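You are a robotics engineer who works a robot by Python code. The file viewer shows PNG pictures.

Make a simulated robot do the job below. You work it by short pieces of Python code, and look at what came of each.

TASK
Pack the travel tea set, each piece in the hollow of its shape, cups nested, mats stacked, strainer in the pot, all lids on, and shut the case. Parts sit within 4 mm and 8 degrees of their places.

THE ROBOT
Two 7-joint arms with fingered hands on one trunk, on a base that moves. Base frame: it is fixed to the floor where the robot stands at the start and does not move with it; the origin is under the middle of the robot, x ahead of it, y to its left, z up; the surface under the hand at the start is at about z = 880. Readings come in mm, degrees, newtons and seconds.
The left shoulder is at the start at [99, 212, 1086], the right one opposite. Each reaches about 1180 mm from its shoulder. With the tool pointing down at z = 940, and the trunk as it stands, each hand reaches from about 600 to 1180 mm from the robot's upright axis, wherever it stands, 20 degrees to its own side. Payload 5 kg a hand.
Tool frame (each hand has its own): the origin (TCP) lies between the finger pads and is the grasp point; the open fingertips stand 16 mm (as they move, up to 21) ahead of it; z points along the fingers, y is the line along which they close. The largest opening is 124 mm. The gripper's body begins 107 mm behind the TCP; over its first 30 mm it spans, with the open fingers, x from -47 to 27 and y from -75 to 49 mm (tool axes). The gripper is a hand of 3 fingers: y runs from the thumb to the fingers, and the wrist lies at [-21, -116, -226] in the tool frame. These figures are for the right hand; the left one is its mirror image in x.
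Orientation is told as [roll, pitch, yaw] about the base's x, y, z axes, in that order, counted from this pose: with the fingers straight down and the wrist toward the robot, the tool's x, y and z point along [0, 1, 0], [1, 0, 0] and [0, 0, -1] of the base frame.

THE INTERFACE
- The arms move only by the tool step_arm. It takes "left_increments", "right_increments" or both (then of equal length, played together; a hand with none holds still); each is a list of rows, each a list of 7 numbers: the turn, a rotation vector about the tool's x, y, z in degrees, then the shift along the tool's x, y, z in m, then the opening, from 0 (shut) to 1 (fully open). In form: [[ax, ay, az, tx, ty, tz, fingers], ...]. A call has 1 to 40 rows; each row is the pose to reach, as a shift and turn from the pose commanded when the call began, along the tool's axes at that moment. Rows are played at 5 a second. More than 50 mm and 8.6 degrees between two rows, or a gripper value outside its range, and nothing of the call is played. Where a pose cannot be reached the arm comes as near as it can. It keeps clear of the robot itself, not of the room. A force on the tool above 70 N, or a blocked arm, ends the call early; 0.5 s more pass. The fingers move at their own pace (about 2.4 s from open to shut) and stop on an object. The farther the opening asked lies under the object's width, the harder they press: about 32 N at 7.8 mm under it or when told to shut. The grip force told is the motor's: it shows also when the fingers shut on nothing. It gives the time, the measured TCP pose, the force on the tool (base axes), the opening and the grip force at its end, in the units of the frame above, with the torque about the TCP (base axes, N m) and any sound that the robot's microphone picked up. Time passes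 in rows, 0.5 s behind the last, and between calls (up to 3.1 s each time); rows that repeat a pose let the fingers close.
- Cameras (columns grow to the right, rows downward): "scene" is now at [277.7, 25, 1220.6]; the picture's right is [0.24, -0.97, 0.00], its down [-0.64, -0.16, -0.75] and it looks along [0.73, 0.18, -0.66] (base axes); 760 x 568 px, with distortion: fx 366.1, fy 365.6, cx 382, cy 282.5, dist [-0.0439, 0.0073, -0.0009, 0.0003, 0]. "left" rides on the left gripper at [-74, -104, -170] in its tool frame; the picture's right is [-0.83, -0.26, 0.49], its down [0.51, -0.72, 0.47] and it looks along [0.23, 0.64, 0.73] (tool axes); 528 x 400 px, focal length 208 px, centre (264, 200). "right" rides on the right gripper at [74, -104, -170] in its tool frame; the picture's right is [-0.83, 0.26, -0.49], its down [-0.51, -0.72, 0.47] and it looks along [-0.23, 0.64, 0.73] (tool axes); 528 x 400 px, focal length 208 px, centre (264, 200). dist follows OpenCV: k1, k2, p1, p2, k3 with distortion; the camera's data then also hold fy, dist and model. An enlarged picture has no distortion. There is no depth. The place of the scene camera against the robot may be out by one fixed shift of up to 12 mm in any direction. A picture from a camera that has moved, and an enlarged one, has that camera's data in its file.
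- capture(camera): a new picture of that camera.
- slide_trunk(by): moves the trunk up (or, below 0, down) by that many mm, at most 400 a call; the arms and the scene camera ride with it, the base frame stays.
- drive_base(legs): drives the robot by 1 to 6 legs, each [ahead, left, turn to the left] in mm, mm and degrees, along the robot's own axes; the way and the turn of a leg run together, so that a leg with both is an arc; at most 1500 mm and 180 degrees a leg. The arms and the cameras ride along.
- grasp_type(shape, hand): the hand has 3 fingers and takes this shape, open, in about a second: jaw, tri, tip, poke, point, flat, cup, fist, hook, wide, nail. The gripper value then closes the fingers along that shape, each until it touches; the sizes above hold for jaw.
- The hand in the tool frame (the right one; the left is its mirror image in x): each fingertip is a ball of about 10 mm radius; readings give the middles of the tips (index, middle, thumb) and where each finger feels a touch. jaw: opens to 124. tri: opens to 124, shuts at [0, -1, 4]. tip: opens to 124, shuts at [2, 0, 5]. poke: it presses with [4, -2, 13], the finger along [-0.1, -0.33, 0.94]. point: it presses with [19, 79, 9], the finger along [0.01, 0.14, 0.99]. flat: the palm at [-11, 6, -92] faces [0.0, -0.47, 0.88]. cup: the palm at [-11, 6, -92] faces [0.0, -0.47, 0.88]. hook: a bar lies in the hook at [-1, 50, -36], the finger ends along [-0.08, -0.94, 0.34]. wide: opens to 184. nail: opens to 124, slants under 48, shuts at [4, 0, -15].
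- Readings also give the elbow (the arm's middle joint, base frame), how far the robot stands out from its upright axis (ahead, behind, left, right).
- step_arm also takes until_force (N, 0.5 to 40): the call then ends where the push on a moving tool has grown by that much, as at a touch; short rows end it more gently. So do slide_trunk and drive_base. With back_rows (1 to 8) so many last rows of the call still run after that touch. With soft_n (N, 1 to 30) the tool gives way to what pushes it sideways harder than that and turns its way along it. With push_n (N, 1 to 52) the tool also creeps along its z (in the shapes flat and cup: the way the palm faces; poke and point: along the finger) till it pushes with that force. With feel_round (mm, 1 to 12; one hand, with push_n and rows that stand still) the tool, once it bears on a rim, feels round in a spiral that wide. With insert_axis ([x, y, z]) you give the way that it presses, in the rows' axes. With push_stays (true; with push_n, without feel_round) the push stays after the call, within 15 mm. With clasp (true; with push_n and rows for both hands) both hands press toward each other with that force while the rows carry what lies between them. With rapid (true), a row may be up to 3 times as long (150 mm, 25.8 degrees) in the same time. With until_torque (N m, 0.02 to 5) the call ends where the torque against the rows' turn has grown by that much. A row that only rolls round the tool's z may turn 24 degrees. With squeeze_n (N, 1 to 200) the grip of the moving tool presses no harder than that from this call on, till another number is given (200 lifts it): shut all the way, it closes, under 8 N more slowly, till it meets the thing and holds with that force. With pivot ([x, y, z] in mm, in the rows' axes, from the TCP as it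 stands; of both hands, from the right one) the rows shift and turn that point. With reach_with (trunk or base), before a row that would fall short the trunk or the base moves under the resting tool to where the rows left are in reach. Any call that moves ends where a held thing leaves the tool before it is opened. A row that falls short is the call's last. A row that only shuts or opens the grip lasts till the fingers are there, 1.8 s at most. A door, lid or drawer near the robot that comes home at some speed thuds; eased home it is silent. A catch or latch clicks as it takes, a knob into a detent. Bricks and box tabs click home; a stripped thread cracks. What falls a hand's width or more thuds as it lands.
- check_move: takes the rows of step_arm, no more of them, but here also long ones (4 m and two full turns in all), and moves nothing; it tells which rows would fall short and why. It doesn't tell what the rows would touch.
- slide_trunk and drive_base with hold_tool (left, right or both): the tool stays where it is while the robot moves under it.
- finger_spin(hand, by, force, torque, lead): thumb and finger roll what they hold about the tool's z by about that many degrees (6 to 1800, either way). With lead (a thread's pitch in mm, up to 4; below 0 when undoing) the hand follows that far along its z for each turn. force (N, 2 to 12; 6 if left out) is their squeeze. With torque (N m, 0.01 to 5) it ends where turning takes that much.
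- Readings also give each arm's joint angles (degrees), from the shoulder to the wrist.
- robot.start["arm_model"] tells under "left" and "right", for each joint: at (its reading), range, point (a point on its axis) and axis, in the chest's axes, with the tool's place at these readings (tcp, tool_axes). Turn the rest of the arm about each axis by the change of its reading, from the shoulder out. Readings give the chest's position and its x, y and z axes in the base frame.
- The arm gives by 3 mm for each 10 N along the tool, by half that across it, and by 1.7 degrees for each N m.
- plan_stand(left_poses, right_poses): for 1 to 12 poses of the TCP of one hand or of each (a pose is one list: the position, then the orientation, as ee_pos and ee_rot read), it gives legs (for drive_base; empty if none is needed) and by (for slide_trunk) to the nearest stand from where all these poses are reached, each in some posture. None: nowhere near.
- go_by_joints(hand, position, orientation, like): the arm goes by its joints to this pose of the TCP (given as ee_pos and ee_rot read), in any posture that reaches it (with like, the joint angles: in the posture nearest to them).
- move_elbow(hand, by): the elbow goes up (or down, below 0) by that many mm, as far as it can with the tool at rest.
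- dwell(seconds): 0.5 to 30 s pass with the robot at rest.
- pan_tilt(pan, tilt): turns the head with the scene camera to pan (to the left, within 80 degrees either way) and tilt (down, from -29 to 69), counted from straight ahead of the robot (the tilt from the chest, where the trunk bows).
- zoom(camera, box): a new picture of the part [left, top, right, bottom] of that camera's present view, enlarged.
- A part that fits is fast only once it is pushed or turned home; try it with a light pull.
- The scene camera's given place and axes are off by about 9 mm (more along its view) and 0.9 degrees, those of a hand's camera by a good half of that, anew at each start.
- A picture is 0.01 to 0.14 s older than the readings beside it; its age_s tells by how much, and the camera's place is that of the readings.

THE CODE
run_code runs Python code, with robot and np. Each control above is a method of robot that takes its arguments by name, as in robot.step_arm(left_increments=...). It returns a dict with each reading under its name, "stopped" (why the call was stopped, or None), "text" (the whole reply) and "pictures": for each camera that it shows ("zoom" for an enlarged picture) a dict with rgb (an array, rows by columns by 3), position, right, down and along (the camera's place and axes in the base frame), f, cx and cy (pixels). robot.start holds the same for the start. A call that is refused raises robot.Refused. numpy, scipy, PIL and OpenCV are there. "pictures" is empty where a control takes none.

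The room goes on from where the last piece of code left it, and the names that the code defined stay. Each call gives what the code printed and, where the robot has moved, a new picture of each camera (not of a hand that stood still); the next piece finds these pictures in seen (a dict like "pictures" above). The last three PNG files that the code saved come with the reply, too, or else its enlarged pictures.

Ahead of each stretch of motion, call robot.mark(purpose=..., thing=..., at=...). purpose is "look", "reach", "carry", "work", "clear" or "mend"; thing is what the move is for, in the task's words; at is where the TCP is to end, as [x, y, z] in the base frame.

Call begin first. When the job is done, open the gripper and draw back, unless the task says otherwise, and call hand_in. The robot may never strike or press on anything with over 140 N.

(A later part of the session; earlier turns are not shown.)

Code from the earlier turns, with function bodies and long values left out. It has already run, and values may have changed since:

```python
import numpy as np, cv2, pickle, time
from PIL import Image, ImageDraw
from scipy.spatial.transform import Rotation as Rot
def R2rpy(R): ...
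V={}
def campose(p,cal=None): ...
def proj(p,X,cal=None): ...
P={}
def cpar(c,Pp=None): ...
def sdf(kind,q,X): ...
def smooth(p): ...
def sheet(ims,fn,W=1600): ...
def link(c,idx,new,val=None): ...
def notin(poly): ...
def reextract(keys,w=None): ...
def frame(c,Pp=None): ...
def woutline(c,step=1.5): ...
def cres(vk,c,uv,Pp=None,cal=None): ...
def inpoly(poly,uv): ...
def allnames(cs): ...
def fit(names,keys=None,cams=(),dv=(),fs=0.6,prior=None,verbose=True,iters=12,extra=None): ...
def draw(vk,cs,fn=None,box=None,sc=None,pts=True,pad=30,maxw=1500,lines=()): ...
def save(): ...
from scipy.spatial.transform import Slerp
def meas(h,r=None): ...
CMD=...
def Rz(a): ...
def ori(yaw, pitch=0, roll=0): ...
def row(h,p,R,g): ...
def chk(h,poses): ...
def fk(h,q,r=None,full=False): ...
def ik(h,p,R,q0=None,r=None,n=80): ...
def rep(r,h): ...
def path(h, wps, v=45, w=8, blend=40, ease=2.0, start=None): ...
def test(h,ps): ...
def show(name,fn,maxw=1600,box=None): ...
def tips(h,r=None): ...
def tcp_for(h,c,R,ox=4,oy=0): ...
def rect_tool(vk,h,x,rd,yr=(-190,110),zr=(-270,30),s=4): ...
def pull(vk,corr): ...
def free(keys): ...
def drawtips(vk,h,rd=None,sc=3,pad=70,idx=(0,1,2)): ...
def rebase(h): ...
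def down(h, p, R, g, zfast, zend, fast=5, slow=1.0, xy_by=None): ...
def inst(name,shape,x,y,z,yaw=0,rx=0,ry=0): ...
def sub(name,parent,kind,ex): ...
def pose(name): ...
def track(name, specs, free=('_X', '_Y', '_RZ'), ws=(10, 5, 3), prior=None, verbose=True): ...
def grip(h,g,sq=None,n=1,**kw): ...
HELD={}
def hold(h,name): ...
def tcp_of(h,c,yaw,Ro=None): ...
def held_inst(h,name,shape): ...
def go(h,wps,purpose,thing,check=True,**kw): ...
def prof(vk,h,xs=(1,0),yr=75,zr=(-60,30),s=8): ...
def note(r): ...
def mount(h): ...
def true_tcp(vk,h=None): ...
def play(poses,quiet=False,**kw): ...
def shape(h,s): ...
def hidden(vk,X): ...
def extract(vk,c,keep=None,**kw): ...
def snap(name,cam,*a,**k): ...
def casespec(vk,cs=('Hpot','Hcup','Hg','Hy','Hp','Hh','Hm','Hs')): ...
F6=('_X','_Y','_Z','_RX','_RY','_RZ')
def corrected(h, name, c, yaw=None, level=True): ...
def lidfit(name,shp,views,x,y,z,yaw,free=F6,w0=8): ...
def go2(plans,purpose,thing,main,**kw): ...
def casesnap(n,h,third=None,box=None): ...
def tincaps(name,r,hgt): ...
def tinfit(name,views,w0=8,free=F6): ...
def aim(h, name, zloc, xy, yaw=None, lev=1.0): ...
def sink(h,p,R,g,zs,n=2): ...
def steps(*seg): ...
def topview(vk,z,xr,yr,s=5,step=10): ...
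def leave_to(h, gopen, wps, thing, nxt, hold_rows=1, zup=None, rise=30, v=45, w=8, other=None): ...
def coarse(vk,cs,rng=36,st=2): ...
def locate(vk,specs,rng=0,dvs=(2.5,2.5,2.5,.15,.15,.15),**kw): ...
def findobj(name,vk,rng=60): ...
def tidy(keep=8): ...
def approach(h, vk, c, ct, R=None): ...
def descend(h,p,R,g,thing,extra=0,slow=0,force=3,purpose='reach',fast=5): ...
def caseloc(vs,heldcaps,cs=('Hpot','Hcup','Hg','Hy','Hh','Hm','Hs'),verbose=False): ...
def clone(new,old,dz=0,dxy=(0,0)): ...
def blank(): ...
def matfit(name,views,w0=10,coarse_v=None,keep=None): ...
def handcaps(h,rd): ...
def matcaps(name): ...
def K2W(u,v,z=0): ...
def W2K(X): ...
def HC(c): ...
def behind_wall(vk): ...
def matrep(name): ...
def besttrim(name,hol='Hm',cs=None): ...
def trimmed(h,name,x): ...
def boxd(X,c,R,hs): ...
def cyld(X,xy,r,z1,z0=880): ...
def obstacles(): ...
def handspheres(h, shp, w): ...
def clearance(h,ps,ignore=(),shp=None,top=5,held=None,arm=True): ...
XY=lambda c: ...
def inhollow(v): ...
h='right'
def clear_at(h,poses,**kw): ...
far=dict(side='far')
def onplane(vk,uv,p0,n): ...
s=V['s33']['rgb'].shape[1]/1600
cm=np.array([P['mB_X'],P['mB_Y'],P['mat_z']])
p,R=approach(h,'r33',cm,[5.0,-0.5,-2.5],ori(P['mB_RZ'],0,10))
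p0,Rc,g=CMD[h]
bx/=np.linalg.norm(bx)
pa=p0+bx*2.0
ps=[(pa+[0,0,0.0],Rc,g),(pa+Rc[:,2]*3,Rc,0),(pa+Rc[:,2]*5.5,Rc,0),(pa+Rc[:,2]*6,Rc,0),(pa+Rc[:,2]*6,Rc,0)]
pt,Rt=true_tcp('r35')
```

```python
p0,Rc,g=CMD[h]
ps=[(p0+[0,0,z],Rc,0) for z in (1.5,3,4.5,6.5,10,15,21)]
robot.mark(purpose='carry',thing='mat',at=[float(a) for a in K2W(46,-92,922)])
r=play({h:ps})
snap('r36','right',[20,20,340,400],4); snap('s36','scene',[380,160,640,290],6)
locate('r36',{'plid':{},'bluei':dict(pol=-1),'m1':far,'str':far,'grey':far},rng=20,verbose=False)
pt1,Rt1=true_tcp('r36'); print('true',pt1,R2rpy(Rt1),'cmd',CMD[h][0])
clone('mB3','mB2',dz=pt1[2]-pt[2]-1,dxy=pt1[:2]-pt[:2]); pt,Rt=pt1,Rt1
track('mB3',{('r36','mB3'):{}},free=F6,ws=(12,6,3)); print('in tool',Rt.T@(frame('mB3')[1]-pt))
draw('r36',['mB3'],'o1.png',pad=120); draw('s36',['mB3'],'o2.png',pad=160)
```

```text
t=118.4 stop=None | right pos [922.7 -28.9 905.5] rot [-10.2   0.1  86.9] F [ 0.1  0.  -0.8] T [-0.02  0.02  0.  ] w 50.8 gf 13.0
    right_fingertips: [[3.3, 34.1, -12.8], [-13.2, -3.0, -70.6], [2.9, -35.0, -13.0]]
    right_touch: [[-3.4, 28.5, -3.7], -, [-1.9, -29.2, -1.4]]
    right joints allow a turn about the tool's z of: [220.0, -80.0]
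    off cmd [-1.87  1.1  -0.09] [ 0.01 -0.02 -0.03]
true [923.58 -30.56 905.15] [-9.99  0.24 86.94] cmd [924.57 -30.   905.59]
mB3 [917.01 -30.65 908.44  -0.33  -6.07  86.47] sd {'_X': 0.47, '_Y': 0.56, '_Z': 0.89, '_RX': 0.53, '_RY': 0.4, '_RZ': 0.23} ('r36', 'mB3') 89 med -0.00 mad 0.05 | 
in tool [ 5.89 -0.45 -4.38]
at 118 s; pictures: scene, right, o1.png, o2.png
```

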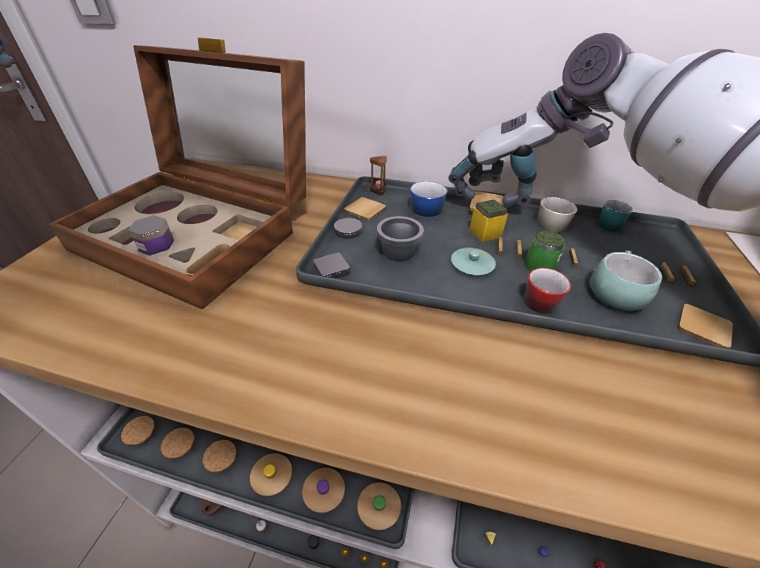

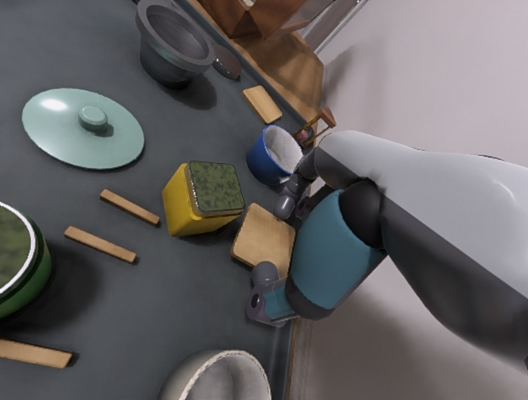

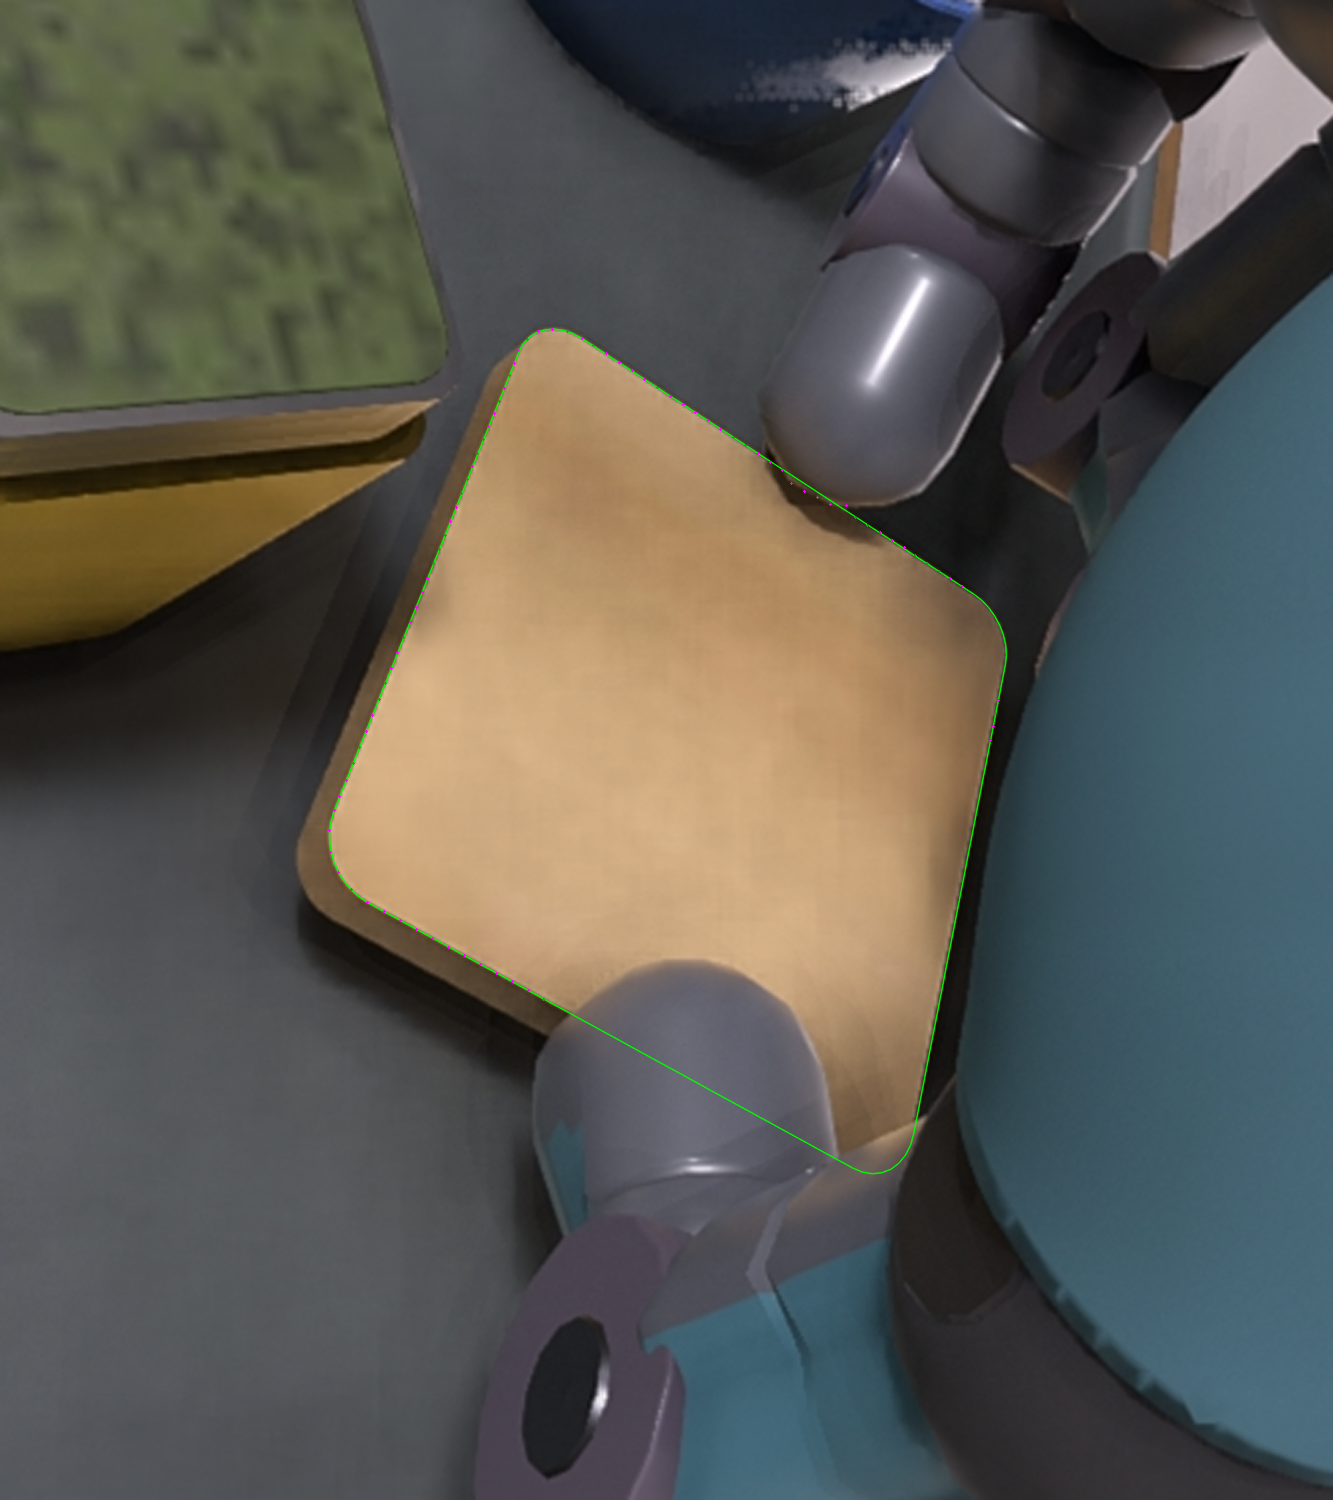

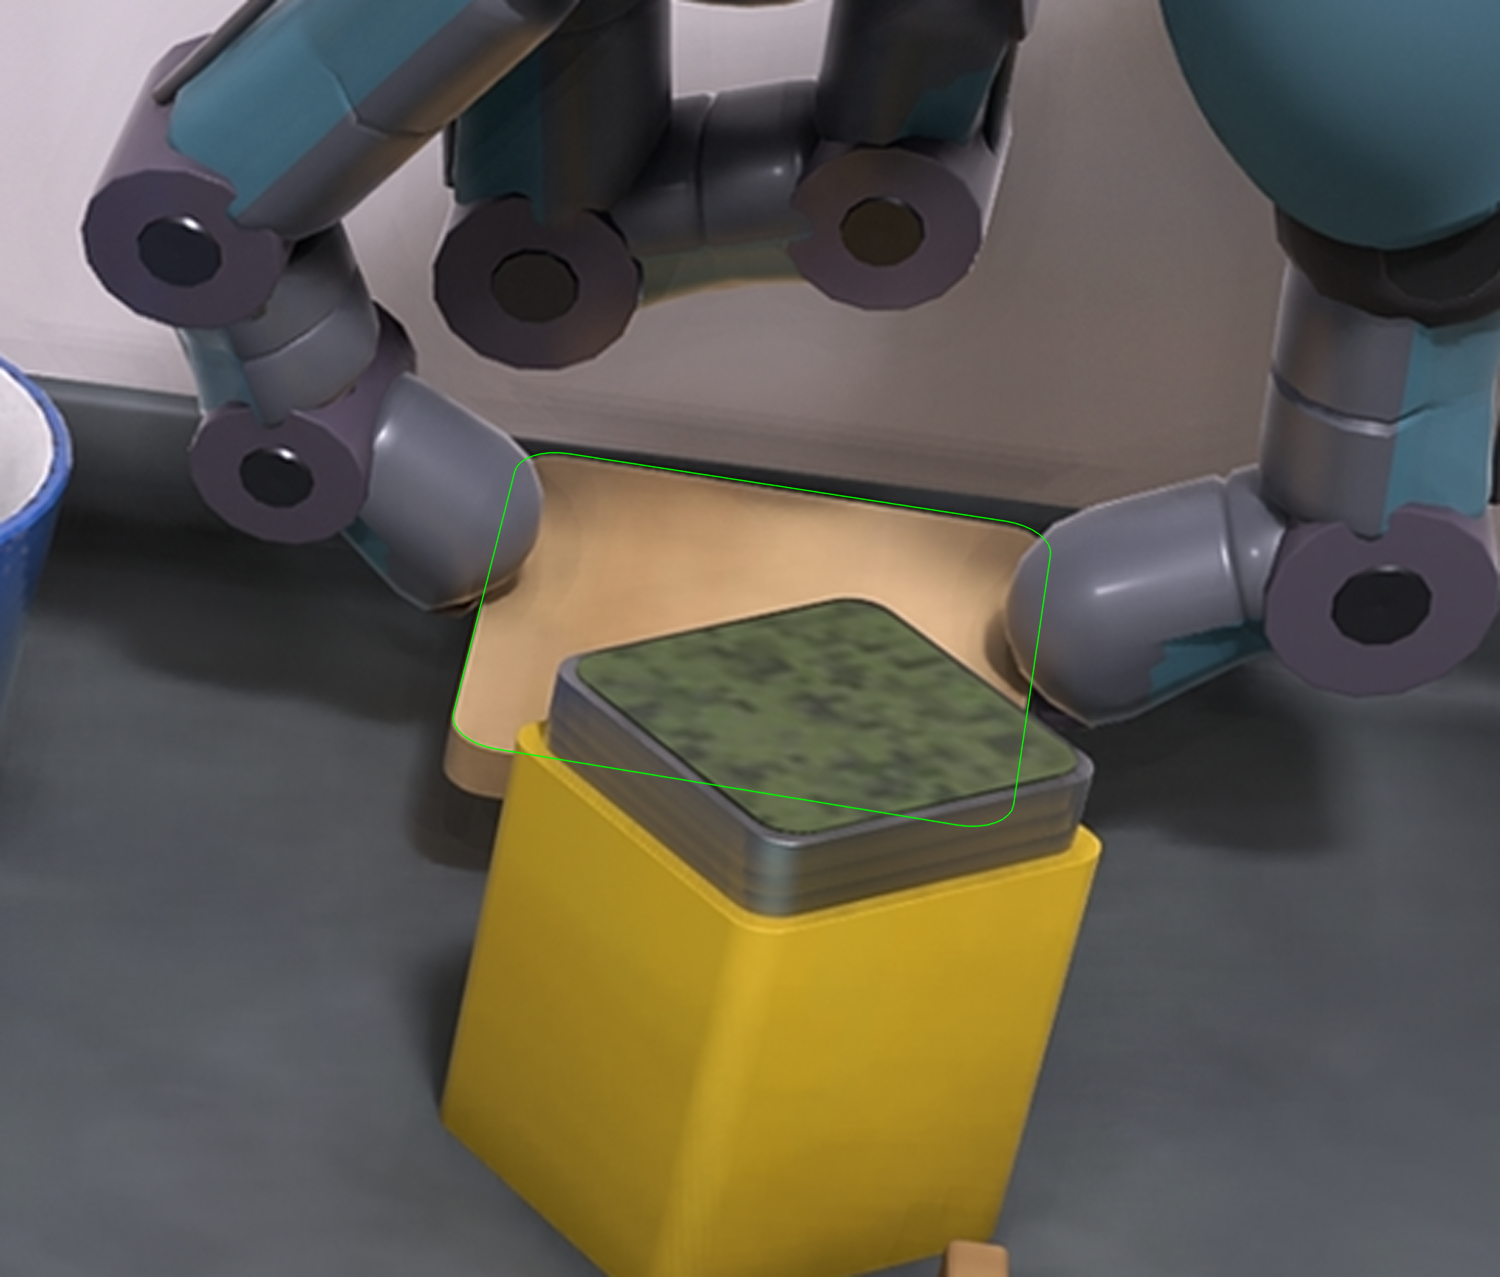

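```python
hold(h,'mB3')
Rr=Rt.T@frame('mB3')[0]; tr=Rt.T@(frame('mB3')[1]-pt); HELD[h]=(Rr,tr)
matsph=[[*(tr+Rr@[a,b,-3]),4] for a in (-27,0,27) for b in (-27,0,27)]
Rp=Rz(P['K_RZ'])@Rot.from_euler('x',-8,degrees=True).as_matrix()@Rz(-P['K_RZ'])@ori(P['K_RZ']+90.4,0,10)
print(R2rpy(Rp), (Rp@Rr)[:,2], frame('Cin')[0].T@(Rp@Rr)[:,2])
ph=K2W(45,-92,932)-Rp@tr
p0,Rc,g=CMD[h]
wps=[(np.r_[p0[:2]+[-4,5],985],Rc,0,40),(np.array([725,205,1005]),ori(83,-3,10),0,70),(np.r_[ph[:2]+[-12,-12],985],Rp,0,35),(ph,Rp,0)]
ps=path(h,wps,v=42,w=8,ease=3)
d=clearance(h,ps,ignore=('table',),top=7,held=matsph)
if test(h,ps) and d>3:
    robot.mark(purpose='carry',thing='mat',at=[float(a) for a in ph])
    r=play({h:ps})
    casesnap(37,'right',[330,100,500,230])
    held_inst(h,'mB4','mat')
    caseloc(['r37','s37','l37'],matcaps('mB4'))
    matfit('mB4',['r37','s37','l37'],w0=16); matrep('mB4')
    pt,Rt=true_tcp('r37'); print('true',pt,R2rpy(Rt),'in tool',Rt.T@(frame('mB4')[1]-pt),Rt.T@frame('mB4')[0][:,2])
    sheet([draw(v,['mB4','Hm'],sc=1.6,pad=130) for v in ('r37','s37','l37')],'o1.png')
```

```text
[-9.94  8.   79.17] [-0.08  0.15  0.99] [-0.11  0.13  0.99]
clear: foam 11 r17 (33, 27, -3) | blue 13 r1 (6, 54, -18) | ytin 14 r3 (33, 0, -3) | rimB 15 r1 (-21, 26, 0) | wallR 17 r17 (0, -36, -13) | grey 21 r1 (8, -59, -24) | wallB 21 r17 (-21, 26, 0)
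17 rows: every row is in reach
t=122.2 stop=None | right pos [725.1 360.8 928.8] rot [-10.    8.   79.3] F [ 0.1 -0.6  0. ] T [ 0.    0.   -0.02] w 50.9 gf 13.1
    right_fingertips: [[3.1, 33.7, -12.2], [-13.2, -3.0, -70.6], [2.9, -35.0, -13.0]]
    right_touch: [[-4.0, 28.5, -3.0], -, [-2.4, -28.7, -2.3]]
    right joints allow a turn about the tool's z of: [110.0, -60.0]
    off cmd [-1.82 -1.29  0.13] [-0.01 -0.05  0.14]
r37 [-0.2  -0.38  0.8  -0.05 -0.02  0.05] 740 mad 0.15
s37 [-0.07 -0.01  0.05  0.01  0.   -0.01] 1018 mad 0.16
l37 [-0.84 -0.61 -0.32  0.08 -0.02 -0.06] 684 mad 0.15
mB4 [719.49 363.53 931.48  -9.67  -6.52  78.71] sd {'_X': 0.04, '_Y': 0.04, '_Z': 0.05, '_RX': 0.11, '_RY': 0.12, '_RZ': 0.11} ('r37', 'mB4') 81 med -0.11 mad 0.13 | ('s37', 'mB4') 98 med 0.10 mad 0.14 | ('l37', 'mB4') 74 med 0.08 mad 0.14 | ('r37', 'mB4b') 49 med -0.18 mad 0.18 | ('s37', 'mB4b') 54 med 0.07 mad 0.12 | ('l37', 'mB4b') 49 med -0.03 mad 0.19 | 
mat centre off hollow (u,v) [-1.59 -0.39] z 928.6 yaw -0.05 tilt 11.6  worst margin -0.90  lowest 917.9
true [725.59 361.85 928.58] [-9.98  8.   79.3 ] in tool [ 5.7   0.11 -3.99] [-0.03  0.01 -1.  ]
at 122 s; pictures: scene, right
```

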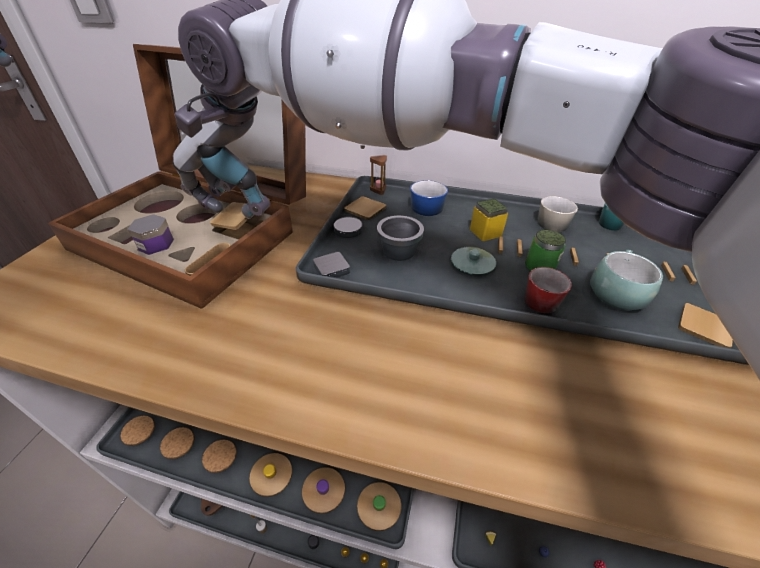

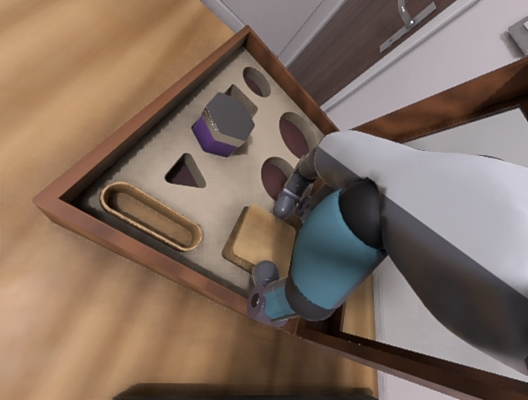

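View /workdir/runs/start0/o1.png

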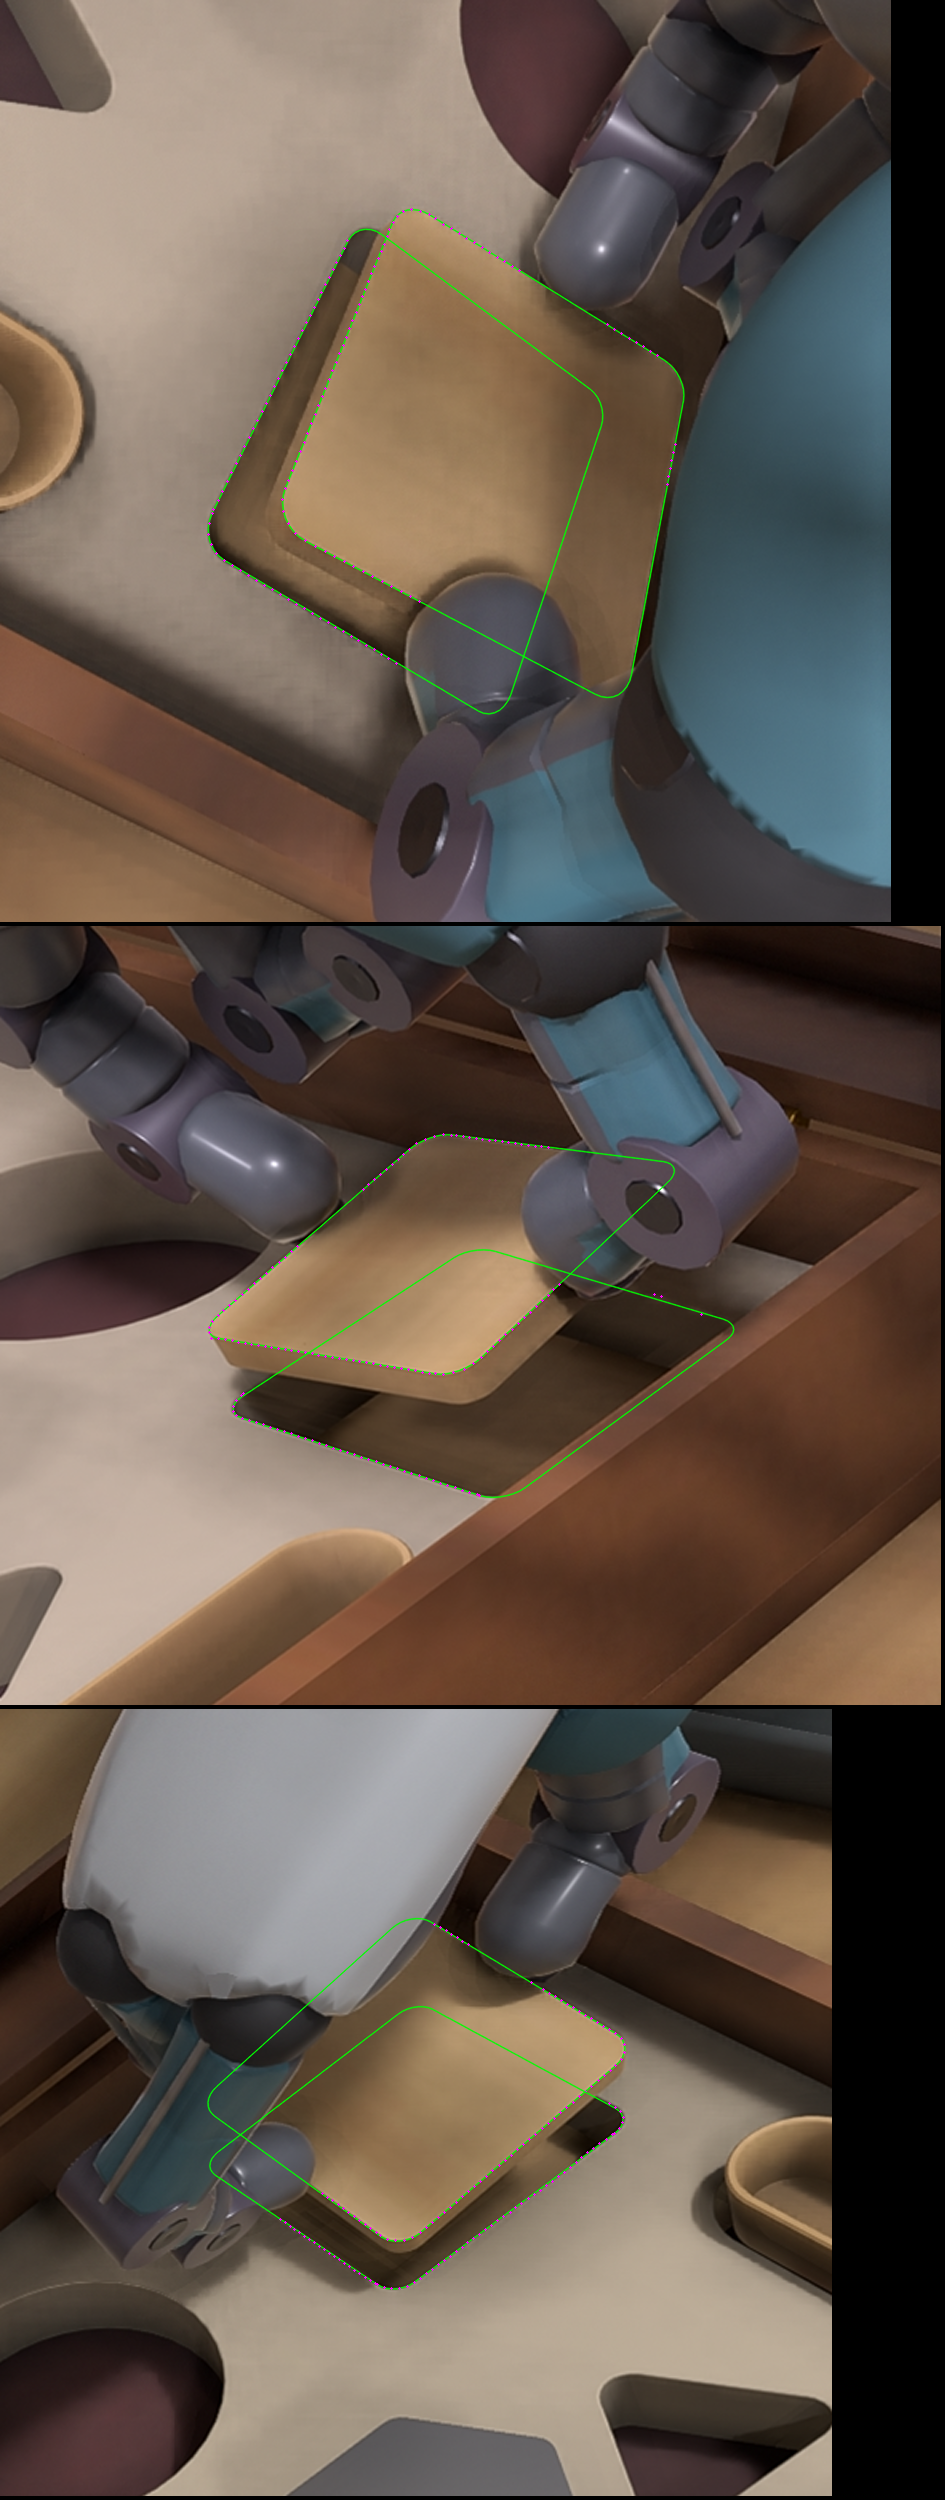

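```python
def crop0(vk,cs,pad):
    a=np.concatenate([proj(V[vk],woutline(c,1.0)[0]) for c in cs]); return np.array([int(max(0,a[:,0].min()-pad)),int(max(0,a[:,1].min()-pad))])
def tri2(obs):
    A=0;b=0
    for vk,uv in obs:
        R,t=campose(V[vk]); p=V[vk]; d=R@np.array([(uv[0]-p['cx'])/p['f'],(uv[1]-p['cy'])/p['f'],1]); d/=np.linalg.norm(d); M=np.eye(3)-np.outer(d,d); A=A+M; b=b+M@t
    return np.linalg.solve(A,b)
o={v:crop0(v,['mB4','Hm'],130) for v in ('r37','s37','l37')}
X=tri2([('r37',o['r37']+np.array([423,830])/1.6),('s37',o['s37']+np.array([653,1207-926])/1.6),('l37',o['l37']+np.array([678,1818-1709])/1.6)]); print('tk',Rt.T@(X-pt))
X=tri2([('r37',o['r37']+np.array([596,123])/1.6),('s37',o['s37']+np.array([138,1161-926])/1.6),('l37',o['l37']+np.array([226,2236-1709])/1.6)]); print('dip',Rt.T@(X-pt))
Rr=Rt.T@frame('mB4')[0]; tr=Rt.T@(frame('mB4')[1]-pt); HELD[h]=(Rr,tr)
```

```text
tk [ 11.66 -60.68 -24.21]
dip [ 12.34  51.87 -20.04]
at 122 s; pictures: none, as the robot has not moved
```

```python
from scipy.optimize import minimize
th=np.linspace(0,2*np.pi,24,endpoint=False)
def cylpts(y,z,r,xs): return np.array([[x,y+r*np.cos(a),z+r*np.sin(a)] for x in xs for a in th])
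TH=np.r_[cylpts(-60.7,-24.2,11,(-12,12)),np.array([[x,y,z] for x in (-5,7) for y,z in ((-29,-1.8),(-34,-1.3),(-40,-3),(-46,-7),(-52,-10.5))])]
IX=np.r_[cylpts(53,-19.3,9.5,(-9,12.5)),np.array([[x,y,z] for x in (-4.5,7.5) for y,z in ((29,-2.3),(33,-1.3),(37,-2.5))])]
mo=woutline('mB4',4)[0]; Ro,to=frame('mB4'); mloc=(mo-to)@Ro; mloc=np.r_[mloc,mloc-[0,0,5.85]]
Rk=frame('Cin')[0]
def handR(pitch,roll,dyaw): return Rz(P['K_RZ']+dyaw)@Rot.from_euler('x',-pitch,degrees=True).as_matrix()@ori(90,0,roll)
def placeinfo(x,Rr,tr,zs,show_=False):
    R=handR(*x[3:]); p=K2W(*x[:3])
    M=W2K((mloc@Rr.T+tr)@R.T+p); t_=W2K(TH@R.T+p); i_=W2K(IX@R.T+p)
    dw=boxd(t_,np.array([0,-151,906]),np.eye(3),[105,4,23.9]).min(); df=i_[:,2].min()-907.6
    s=-sdf('p4',[46,-92,0,30,0,cpar('Hm')[5]],M[:,:2])
    if show_:
        n=len(M)//2; B=M[n:]
        cs={nm:B[np.argmax(B[:,:2]@d)].round(1).tolist() for nm,d in dict(FL=(-1,1),FR=(-1,-1),BL=(1,1),BR=(1,-1)).items()}
        print('wall %.1f foam %.1f margin %.2f umin %.1f umax %.1f v %.1f %.1f'%(dw,df,s.min(),M[:,0].min(),M[:,0].max(),M[:,1].min(),M[:,1].max()),cs)
    return dw,df,s,M
print(cpar('Hm'))
for roll in (10,15,20,25):
    def cost(x):
        x=np.r_[x[:4],roll,x[4]]; dw,df,s,M=placeinfo(x,Rr,tr,894.45)
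        return x[2]*0.3+30*max(0,1-dw)**2+30*max(0,1.0-df)**2+np.exp(-3*s).mean()*20+0.5*(M[:,0].min()-16.3)**2+30*max(0,894.8-M[:,2].min())**2
    res=minimize(cost,[50,-92,917,10,0.3],method='Nelder-Mead',options=dict(maxiter=1500,xatol=.02,fatol=.002,initial_simplex=np.r_[[[50,-92,917,10,.3]],np.array([50,-92,917,10,.3])+np.eye(5)]))
    x=np.r_[res.x[:4],roll,res.x[4]]; print(x.round(2),end=' '); placeinfo(x,Rr,tr,894.45,True); globals()['X%d'%roll]=x
```

```text
[np.float64(45.99621427588758), np.float64(-92.01909611169914), 907.6192321919938, 29.931280802865754, 90.00333052992664, 4.892014940703682]
[ 51.8  -92.1  912.96   6.71  10.     0.11] wall 1.0 foam 1.5 margin 0.48 umin 16.5 umax 75.3 v -121.4 -62.6 {'FL': [19.3, -65.2, 902.9], 'FR': [18.8, -119.9, 909.5], 'BL': [73.8, -64.8, 910.7], 'BR': [73.3, -119.5, 917.4]}
[ 51.83 -92.08 913.52   7.4   15.    -0.52] wall 1.0 foam 1.0 margin 0.49 umin 16.5 umax 75.4 v -121.5 -62.5 {'FL': [20.4, -65.4, 900.3], 'FR': [19.2, -120.0, 907.6], 'BL': [74.0, -64.8, 912.9], 'BR': [72.9, -119.4, 920.1]}
[ 51.7  -92.06 914.43   7.84  20.    -1.63] wall 1.0 foam 1.0 margin 0.41 umin 16.4 umax 75.4 v -121.3 -62.6 {'FL': [21.7, -65.2, 898.3], 'FR': [19.5, -119.8, 905.9], 'BL': [74.1, -64.9, 915.5], 'BR': [71.9, -119.5, 923.1]}
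[ 51.54 -92.17 915.35   8.34  25.    -2.82] wall 1.0 foam 1.0 margin 0.50 umin 16.5 umax 75.2 v -121.2 -62.8 {'FL': [23.3, -65.3, 896.4], 'FR': [20.0, -119.7, 904.4], 'BL': [74.0, -65.2, 918.0], 'BR': [70.7, -119.6, 926.0]}
at 122 s; pictures: none, as the robot has not moved
```

```python
x=X15*0.4+X20*0.6; placeinfo(x,Rr,tr,894.45,True)
pf,Rf=approach(h,'r37',K2W(*x[:3]),[0,0,0],handR(*x[3:]))
p0,Rc,g=CMD[h]; sl=Slerp([0,1],Rot.from_matrix([Rc,Rf]))
back=Rk[:,0]
ps=[(np.r_[p0[:2]+(pf[:2]+back[:2]*0.8-p0[:2])*f,p0[2]-dz],sl(f).as_matrix(),0) for f,dz in ((0.25,0.3),(0.6,0.8),(0.9,1.5),(1,3))]
robot.mark(purpose='carry',thing='mat',at=[float(a) for a in pf])
r=play({h:ps})
casesnap(38,'right',[330,100,500,230])
held_inst(h,'mB5','mat')
caseloc(['r38','s38','l38'],matcaps('mB5'))
matfit('mB5',['r38','s38','l38'],w0=12); matrep('mB5')
pt,Rt=true_tcp('r38'); Rr=Rt.T@frame('mB5')[0]; tr=Rt.T@(frame('mB5')[1]-pt); HELD[h]=(Rr,tr); print('true K',W2K(pt),R2rpy(Rt),'in tool',tr,Rr[:,2])
placeinfo(x,Rr,tr,894.45,True); blank()
```

```text
wall 1.0 foam 1.0 margin 0.41 umin 16.4 umax 75.4 v -121.3 -62.6 {'FL': [21.1, -65.3, 899.1], 'FR': [19.4, -119.8, 906.6], 'BL': [74.1, -64.9, 914.4], 'BR': [72.3, -119.4, 921.9]}
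t=123.5 stop=None | right pos [727.1 360.2 925.4] rot [-17.9   7.8  77.7] F [-0.3  0.1  0.1] T [ 0.   -0.02  0.  ] w 50.9 gf 12.7
    right_fingertips: [[3.1, 33.7, -12.2], [-13.2, -3.0, -70.6], [2.9, -35.0, -13.0]]
    right_touch: [[-3.9, 29.6, -3.1], -, [-1.5, -29.4, -1.4]]
    right joints allow a turn about the tool's z of: [110.0, -70.0]
    off cmd [-2.11 -1.83 -0.27] [-0.13  0.09  0.25]
r38 [ 0.53 -0.73  0.48 -0.03  0.01 -0.06] 645 mad 0.17
s38 [-0.09 -0.06  0.05  0.01  0.   -0.01] 998 mad 0.16
l38 [-0.99 -0.51 -0.31  0.09 -0.02 -0.06] 666 mad 0.14
mB5 [721.75 363.26 927.72 -11.43 -14.05  76.77] sd {'_X': 0.05, '_Y': 0.05, '_Z': 0.07, '_RX': 0.13, '_RY': 0.16, '_RZ': 0.12} ('r38', 'mB5') 78 med -0.12 mad 0.13 | ('s38', 'mB5') 79 med 0.06 mad 0.07 | ('l38', 'mB5') 66 med 0.02 mad 0.08 | ('r38', 'mB5b') 48 med -0.08 mad 0.10 | ('s38', 'mB5b') 52 med 0.10 mad 0.12 | ('l38', 'mB5b') 49 med -0.06 mad 0.15 | 
mat centre off hollow (u,v) [ 1.06 -0.21] z 925.0 yaw -1.99 tilt 18.0  worst margin -0.59  lowest 910.6
true K [ 52.91 -92.33 925.67] [-17.78   7.83  77.72] in tool [ 5.71  0.11 -4.01] [-0.03  0.01 -1.  ]
wall 1.0 foam 1.0 margin 0.41 umin 16.4 umax 75.4 v -121.3 -62.6 {'FL': [21.2, -65.3, 899.1], 'FR': [19.4, -119.9, 906.5], 'BL': [74.0, -64.9, 914.5], 'BR': [72.3, -119.4, 922.0]}
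at 123 s; pictures: scene, right
```

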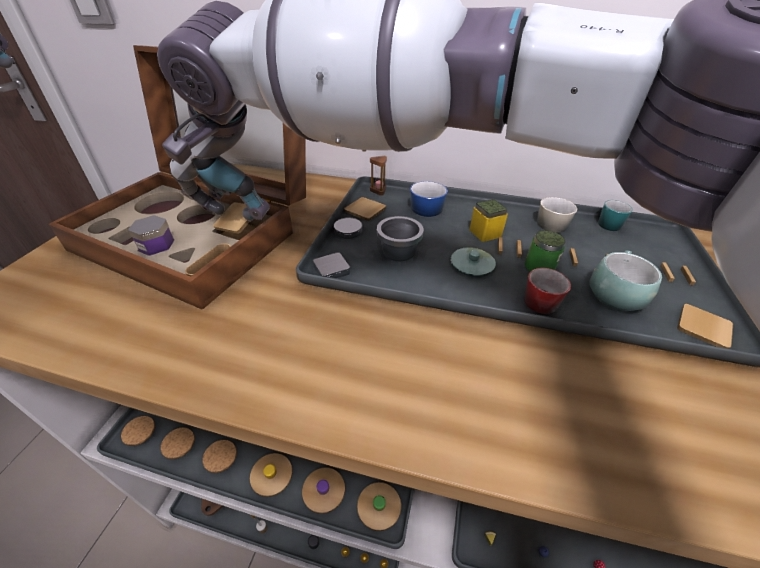

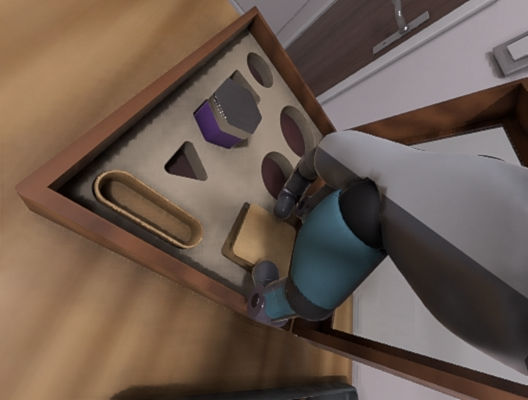

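```python
pf,Rf=approach(h,'r38',K2W(*x[:3]),[0,0,0],handR(*x[3:]))
p0,Rc,g=CMD[h]; print(pf-p0)
ps=[(pf+back*b+[0,0,dz],Rf,0) for b,dz in ((0.9,10),(0.8,8),(0.7,6),(0.6,4),(0.4,2.3),(0.1,0.8),(-0.4,0))]
r=play({h:ps},until_force=2.5)
casesnap(39,'right',[330,100,500,230])
held_inst(h,'mB6','mat')
caseloc(['r39','s39','l39'],matcaps('mB6'))
def above(z):
    return lambda uv,X,N: X[:,2]>z
def matfit2(name,views,w0=10,zmin=908.5):
    track(name,{(v,name):dict(keep=above(zmin)) for v in views},free=F6,ws=(w0,5,3))
matfit2('mB6',['r39','s39','l39']); matrep('mB6')
pt,Rt=true_tcp('r39'); print('true K',W2K(pt),R2rpy(Rt),'in tool',Rt.T@(frame('mB6')[1]-pt),Rt.T@frame('mB6')[0][:,2])
sheet([draw(v,['mB6','Hm'],sc=1.3,pad=100) for v in ('r39','s39','l39')],'o1.png'); blank() if 0 else None
```

```text
[ -1.09   0.48 -11.61]
t=125.1 stop=None | right pos [727.9 361.8 912.4] rot [-18.2   7.4  77.1] F [ 0.2 -0.2  1. ] T [ 0.03  0.   -0.02] w 50.8 gf 13.4
    right_fingertips: [[3.1, 33.7, -12.2], [-13.2, -3.0, -70.6], [1.9, -35.2, -12.8]]
    right_touch: [[-2.6, 28.8, -2.3], -, [-4.4, -28.8, -1.8]]
    right joints allow a turn about the tool's z of: [110.0, -70.0]
    off cmd [ 0.17 -0.79 -1.66] [ 0.07 -0.03 -0.2 ]
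r39 [ 0.18  0.29  0.28 -0.09  0.05 -0.01] 549 mad 0.14
s39 [-0.13 -0.05  0.    0.01  0.01 -0.01] 941 mad 0.16
l39 [-0.92 -0.63 -0.3   0.09 -0.02 -0.06] 594 mad 0.12
mB6 [721.74 363.66 915.35 -11.9  -14.63  77.12] sd {'_X': 0.07, '_Y': 0.06, '_Z': 0.07, '_RX': 0.24, '_RY': 0.21, '_RZ': 0.17} ('r39', 'mB6') 43 med -0.04 mad 0.11 | ('s39', 'mB6') 39 med 0.03 mad 0.13 | ('l39', 'mB6') 28 med -0.02 mad 0.05 | 
Traceback (most recent call last):
  File "code101", line 12, in <module>
    matfit2('mB6',['r39','s39','l39']); matrep('mB6')
                                        ~~~~~~^^^^^^^
  File "code72", line 8, in matrep
    X=W2K(np.r_[woutline(name,0.5)[0],woutline(name+'b',0.5)[0]]); sd=sdf('p4',cpar('Hm'),X[:,:2])
                                      ~~~~~~~~^^^^^^^^^^^^^^
KeyError: 'mB6b'
at 125 s; pictures: scene, right, 874_zoom.png, 875_zoom.png, 876_zoom.png
```

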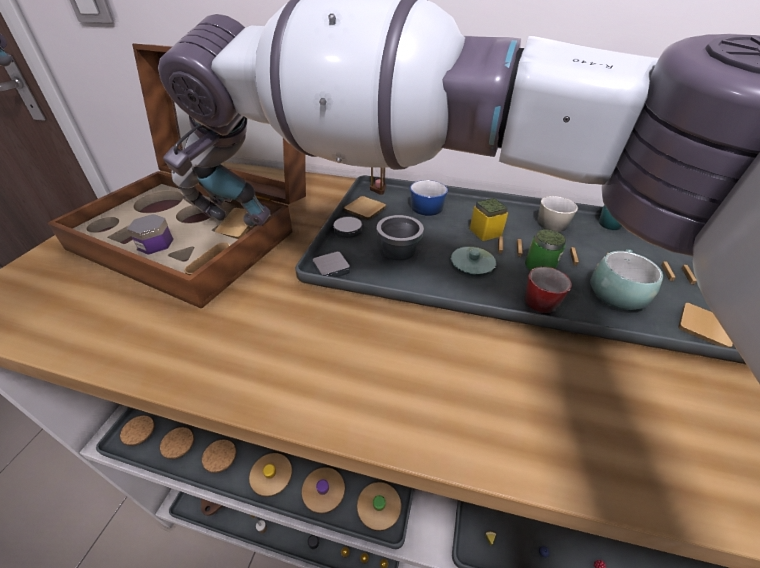

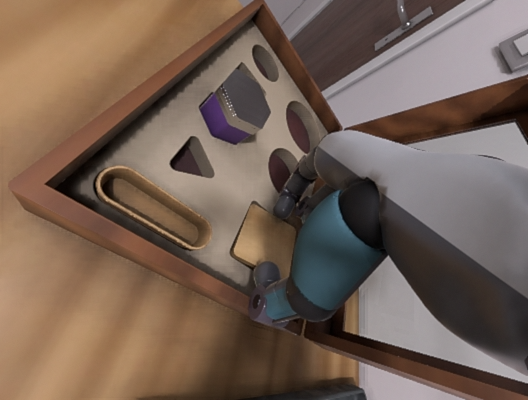

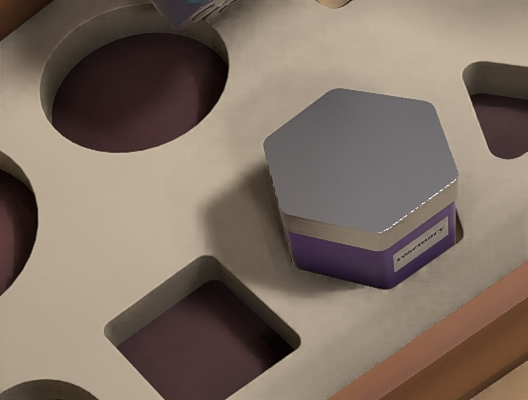

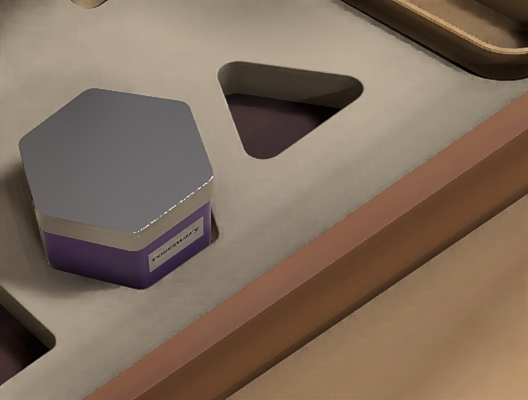

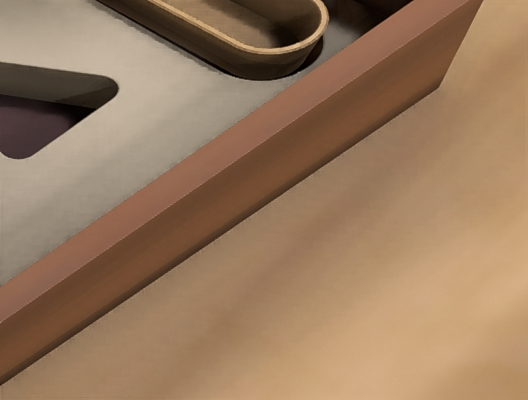

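View /workdir/runs/start0/o1.png

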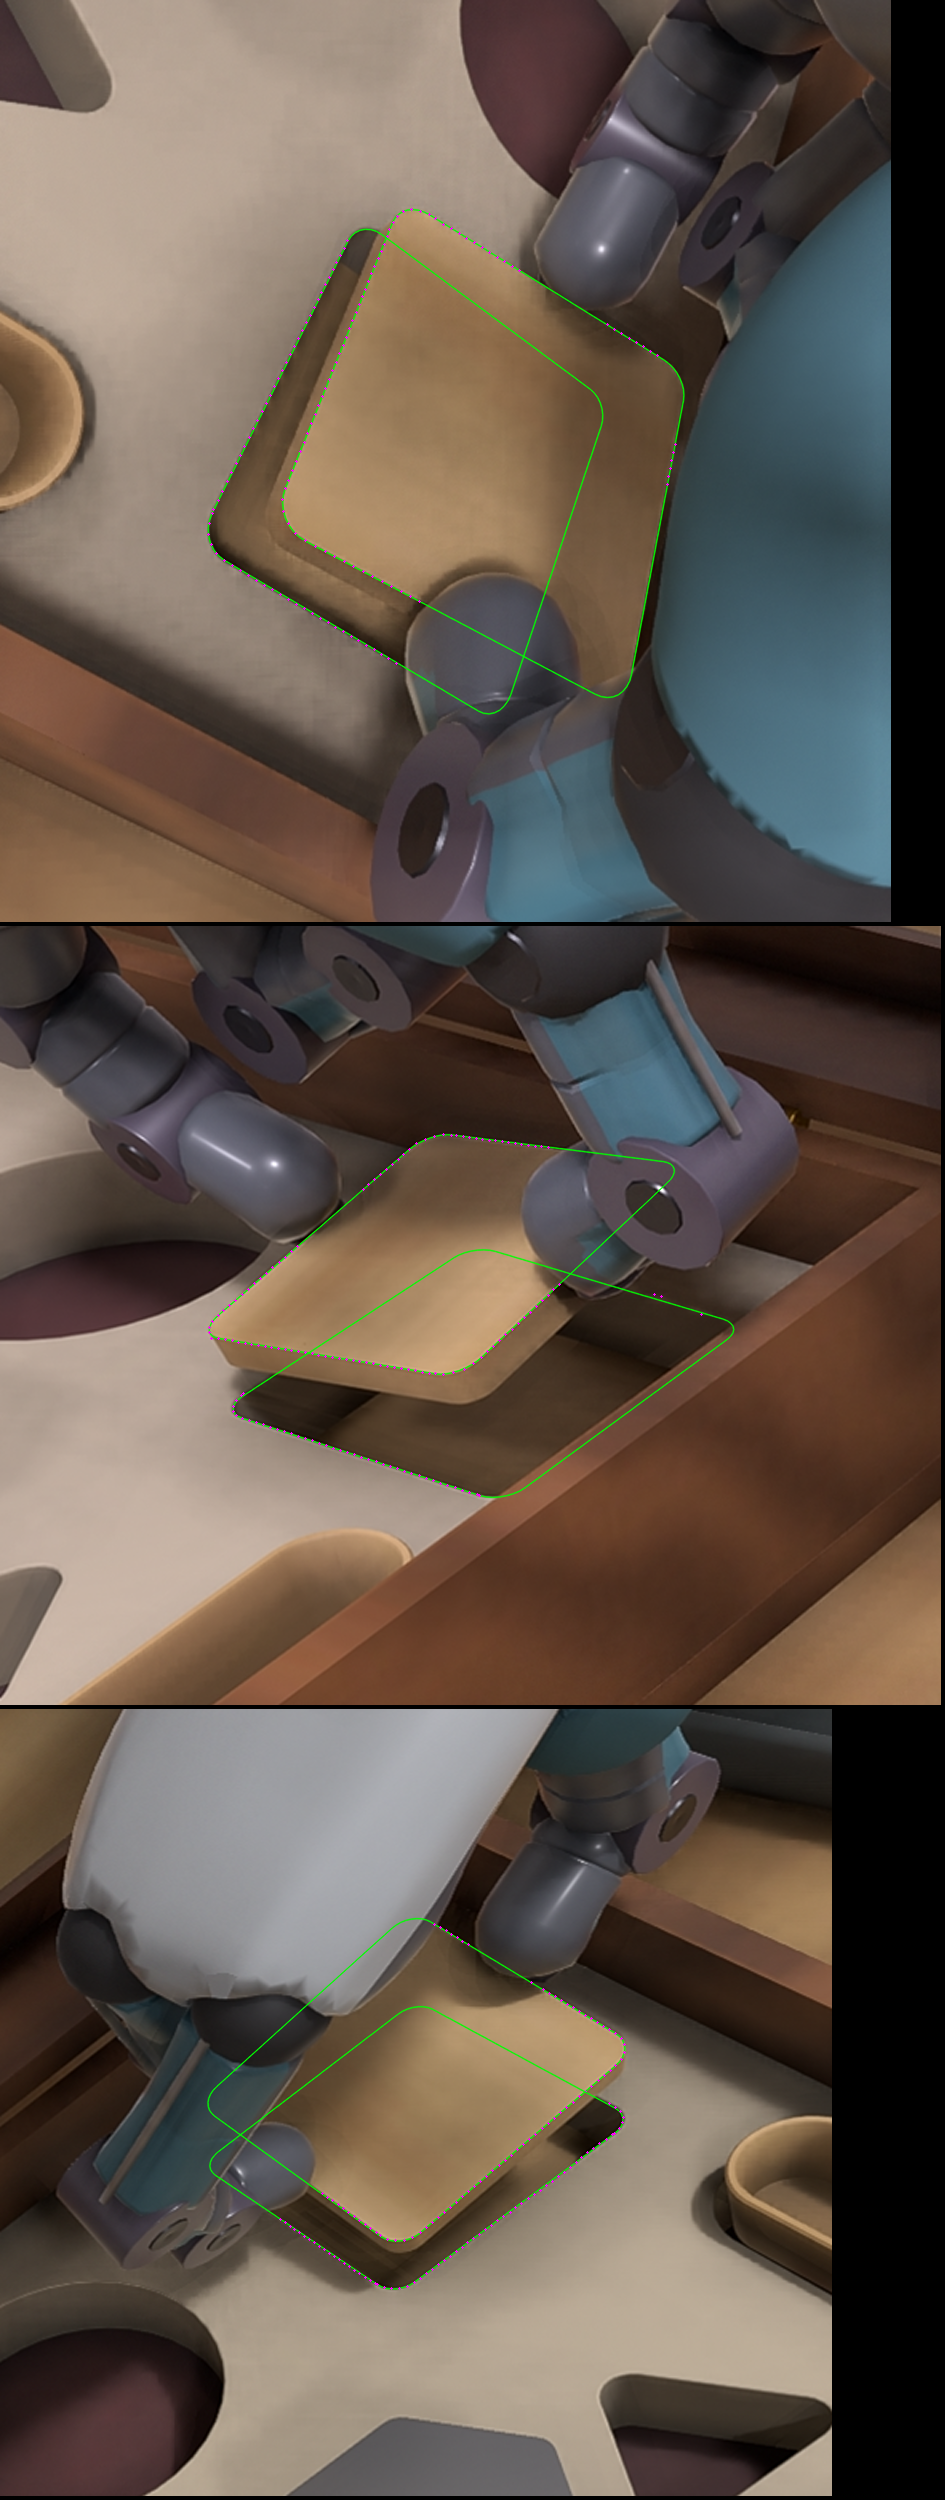

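```python
def matcorn(name):
    Ro,to=frame(name); M=W2K(mloc@Ro.T+to); n=len(M)//2; B=M[n:]
    s=-sdf('p4',[46,-92,0,30,0,cpar('Hm')[5]],M[:,:2])
    print('margin %.2f umin %.1f umax %.1f v %.1f %.1f'%(s.min(),M[:,0].min(),M[:,0].max(),M[:,1].min(),M[:,1].max()),{nm:B[np.argmax(B[:,:2]@d)].round(1).tolist() for nm,d in dict(FL=(-1,1),FR=(-1,-1),BL=(1,1),BR=(1,-1)).items()})
matcorn('mB6')
pt,Rt=true_tcp('r39'); print('true K',W2K(pt),R2rpy(Rt),'in tool',Rt.T@(frame('mB6')[1]-pt),Rt.T@frame('mB6')[0][:,2])
def row3(ims,fn):
    H=max(i.shape[0] for i in ims); im=np.concatenate([np.pad(i,((0,H-i.shape[0]),(0,4),(0,0))) for i in ims],1); s=min(1,1700/im.shape[1]); Image.fromarray(cv2.resize(im,None,fx=s,fy=s,interpolation=cv2.INTER_AREA)).save(fn)
row3([draw(v,['mB6','Hm'],sc=1.3,pad=80) for v in ('r39','s39','l39')],'o1.png')
```

```text
margin -0.26 umin 17.8 umax 76.3 v -121.5 -62.2 {'FL': [22.1, -65.6, 897.9], 'FR': [20.8, -120.1, 905.9], 'BL': [74.9, -64.5, 913.7], 'BR': [73.6, -119.0, 921.7]}
true K [ 52.43 -91.75 912.88] [-18.22   7.53  77.11] in tool [ 5.18 -0.18 -4.3 ] [-0.02  0.01 -1.  ]
at 125 s; pictures: o1.png
```

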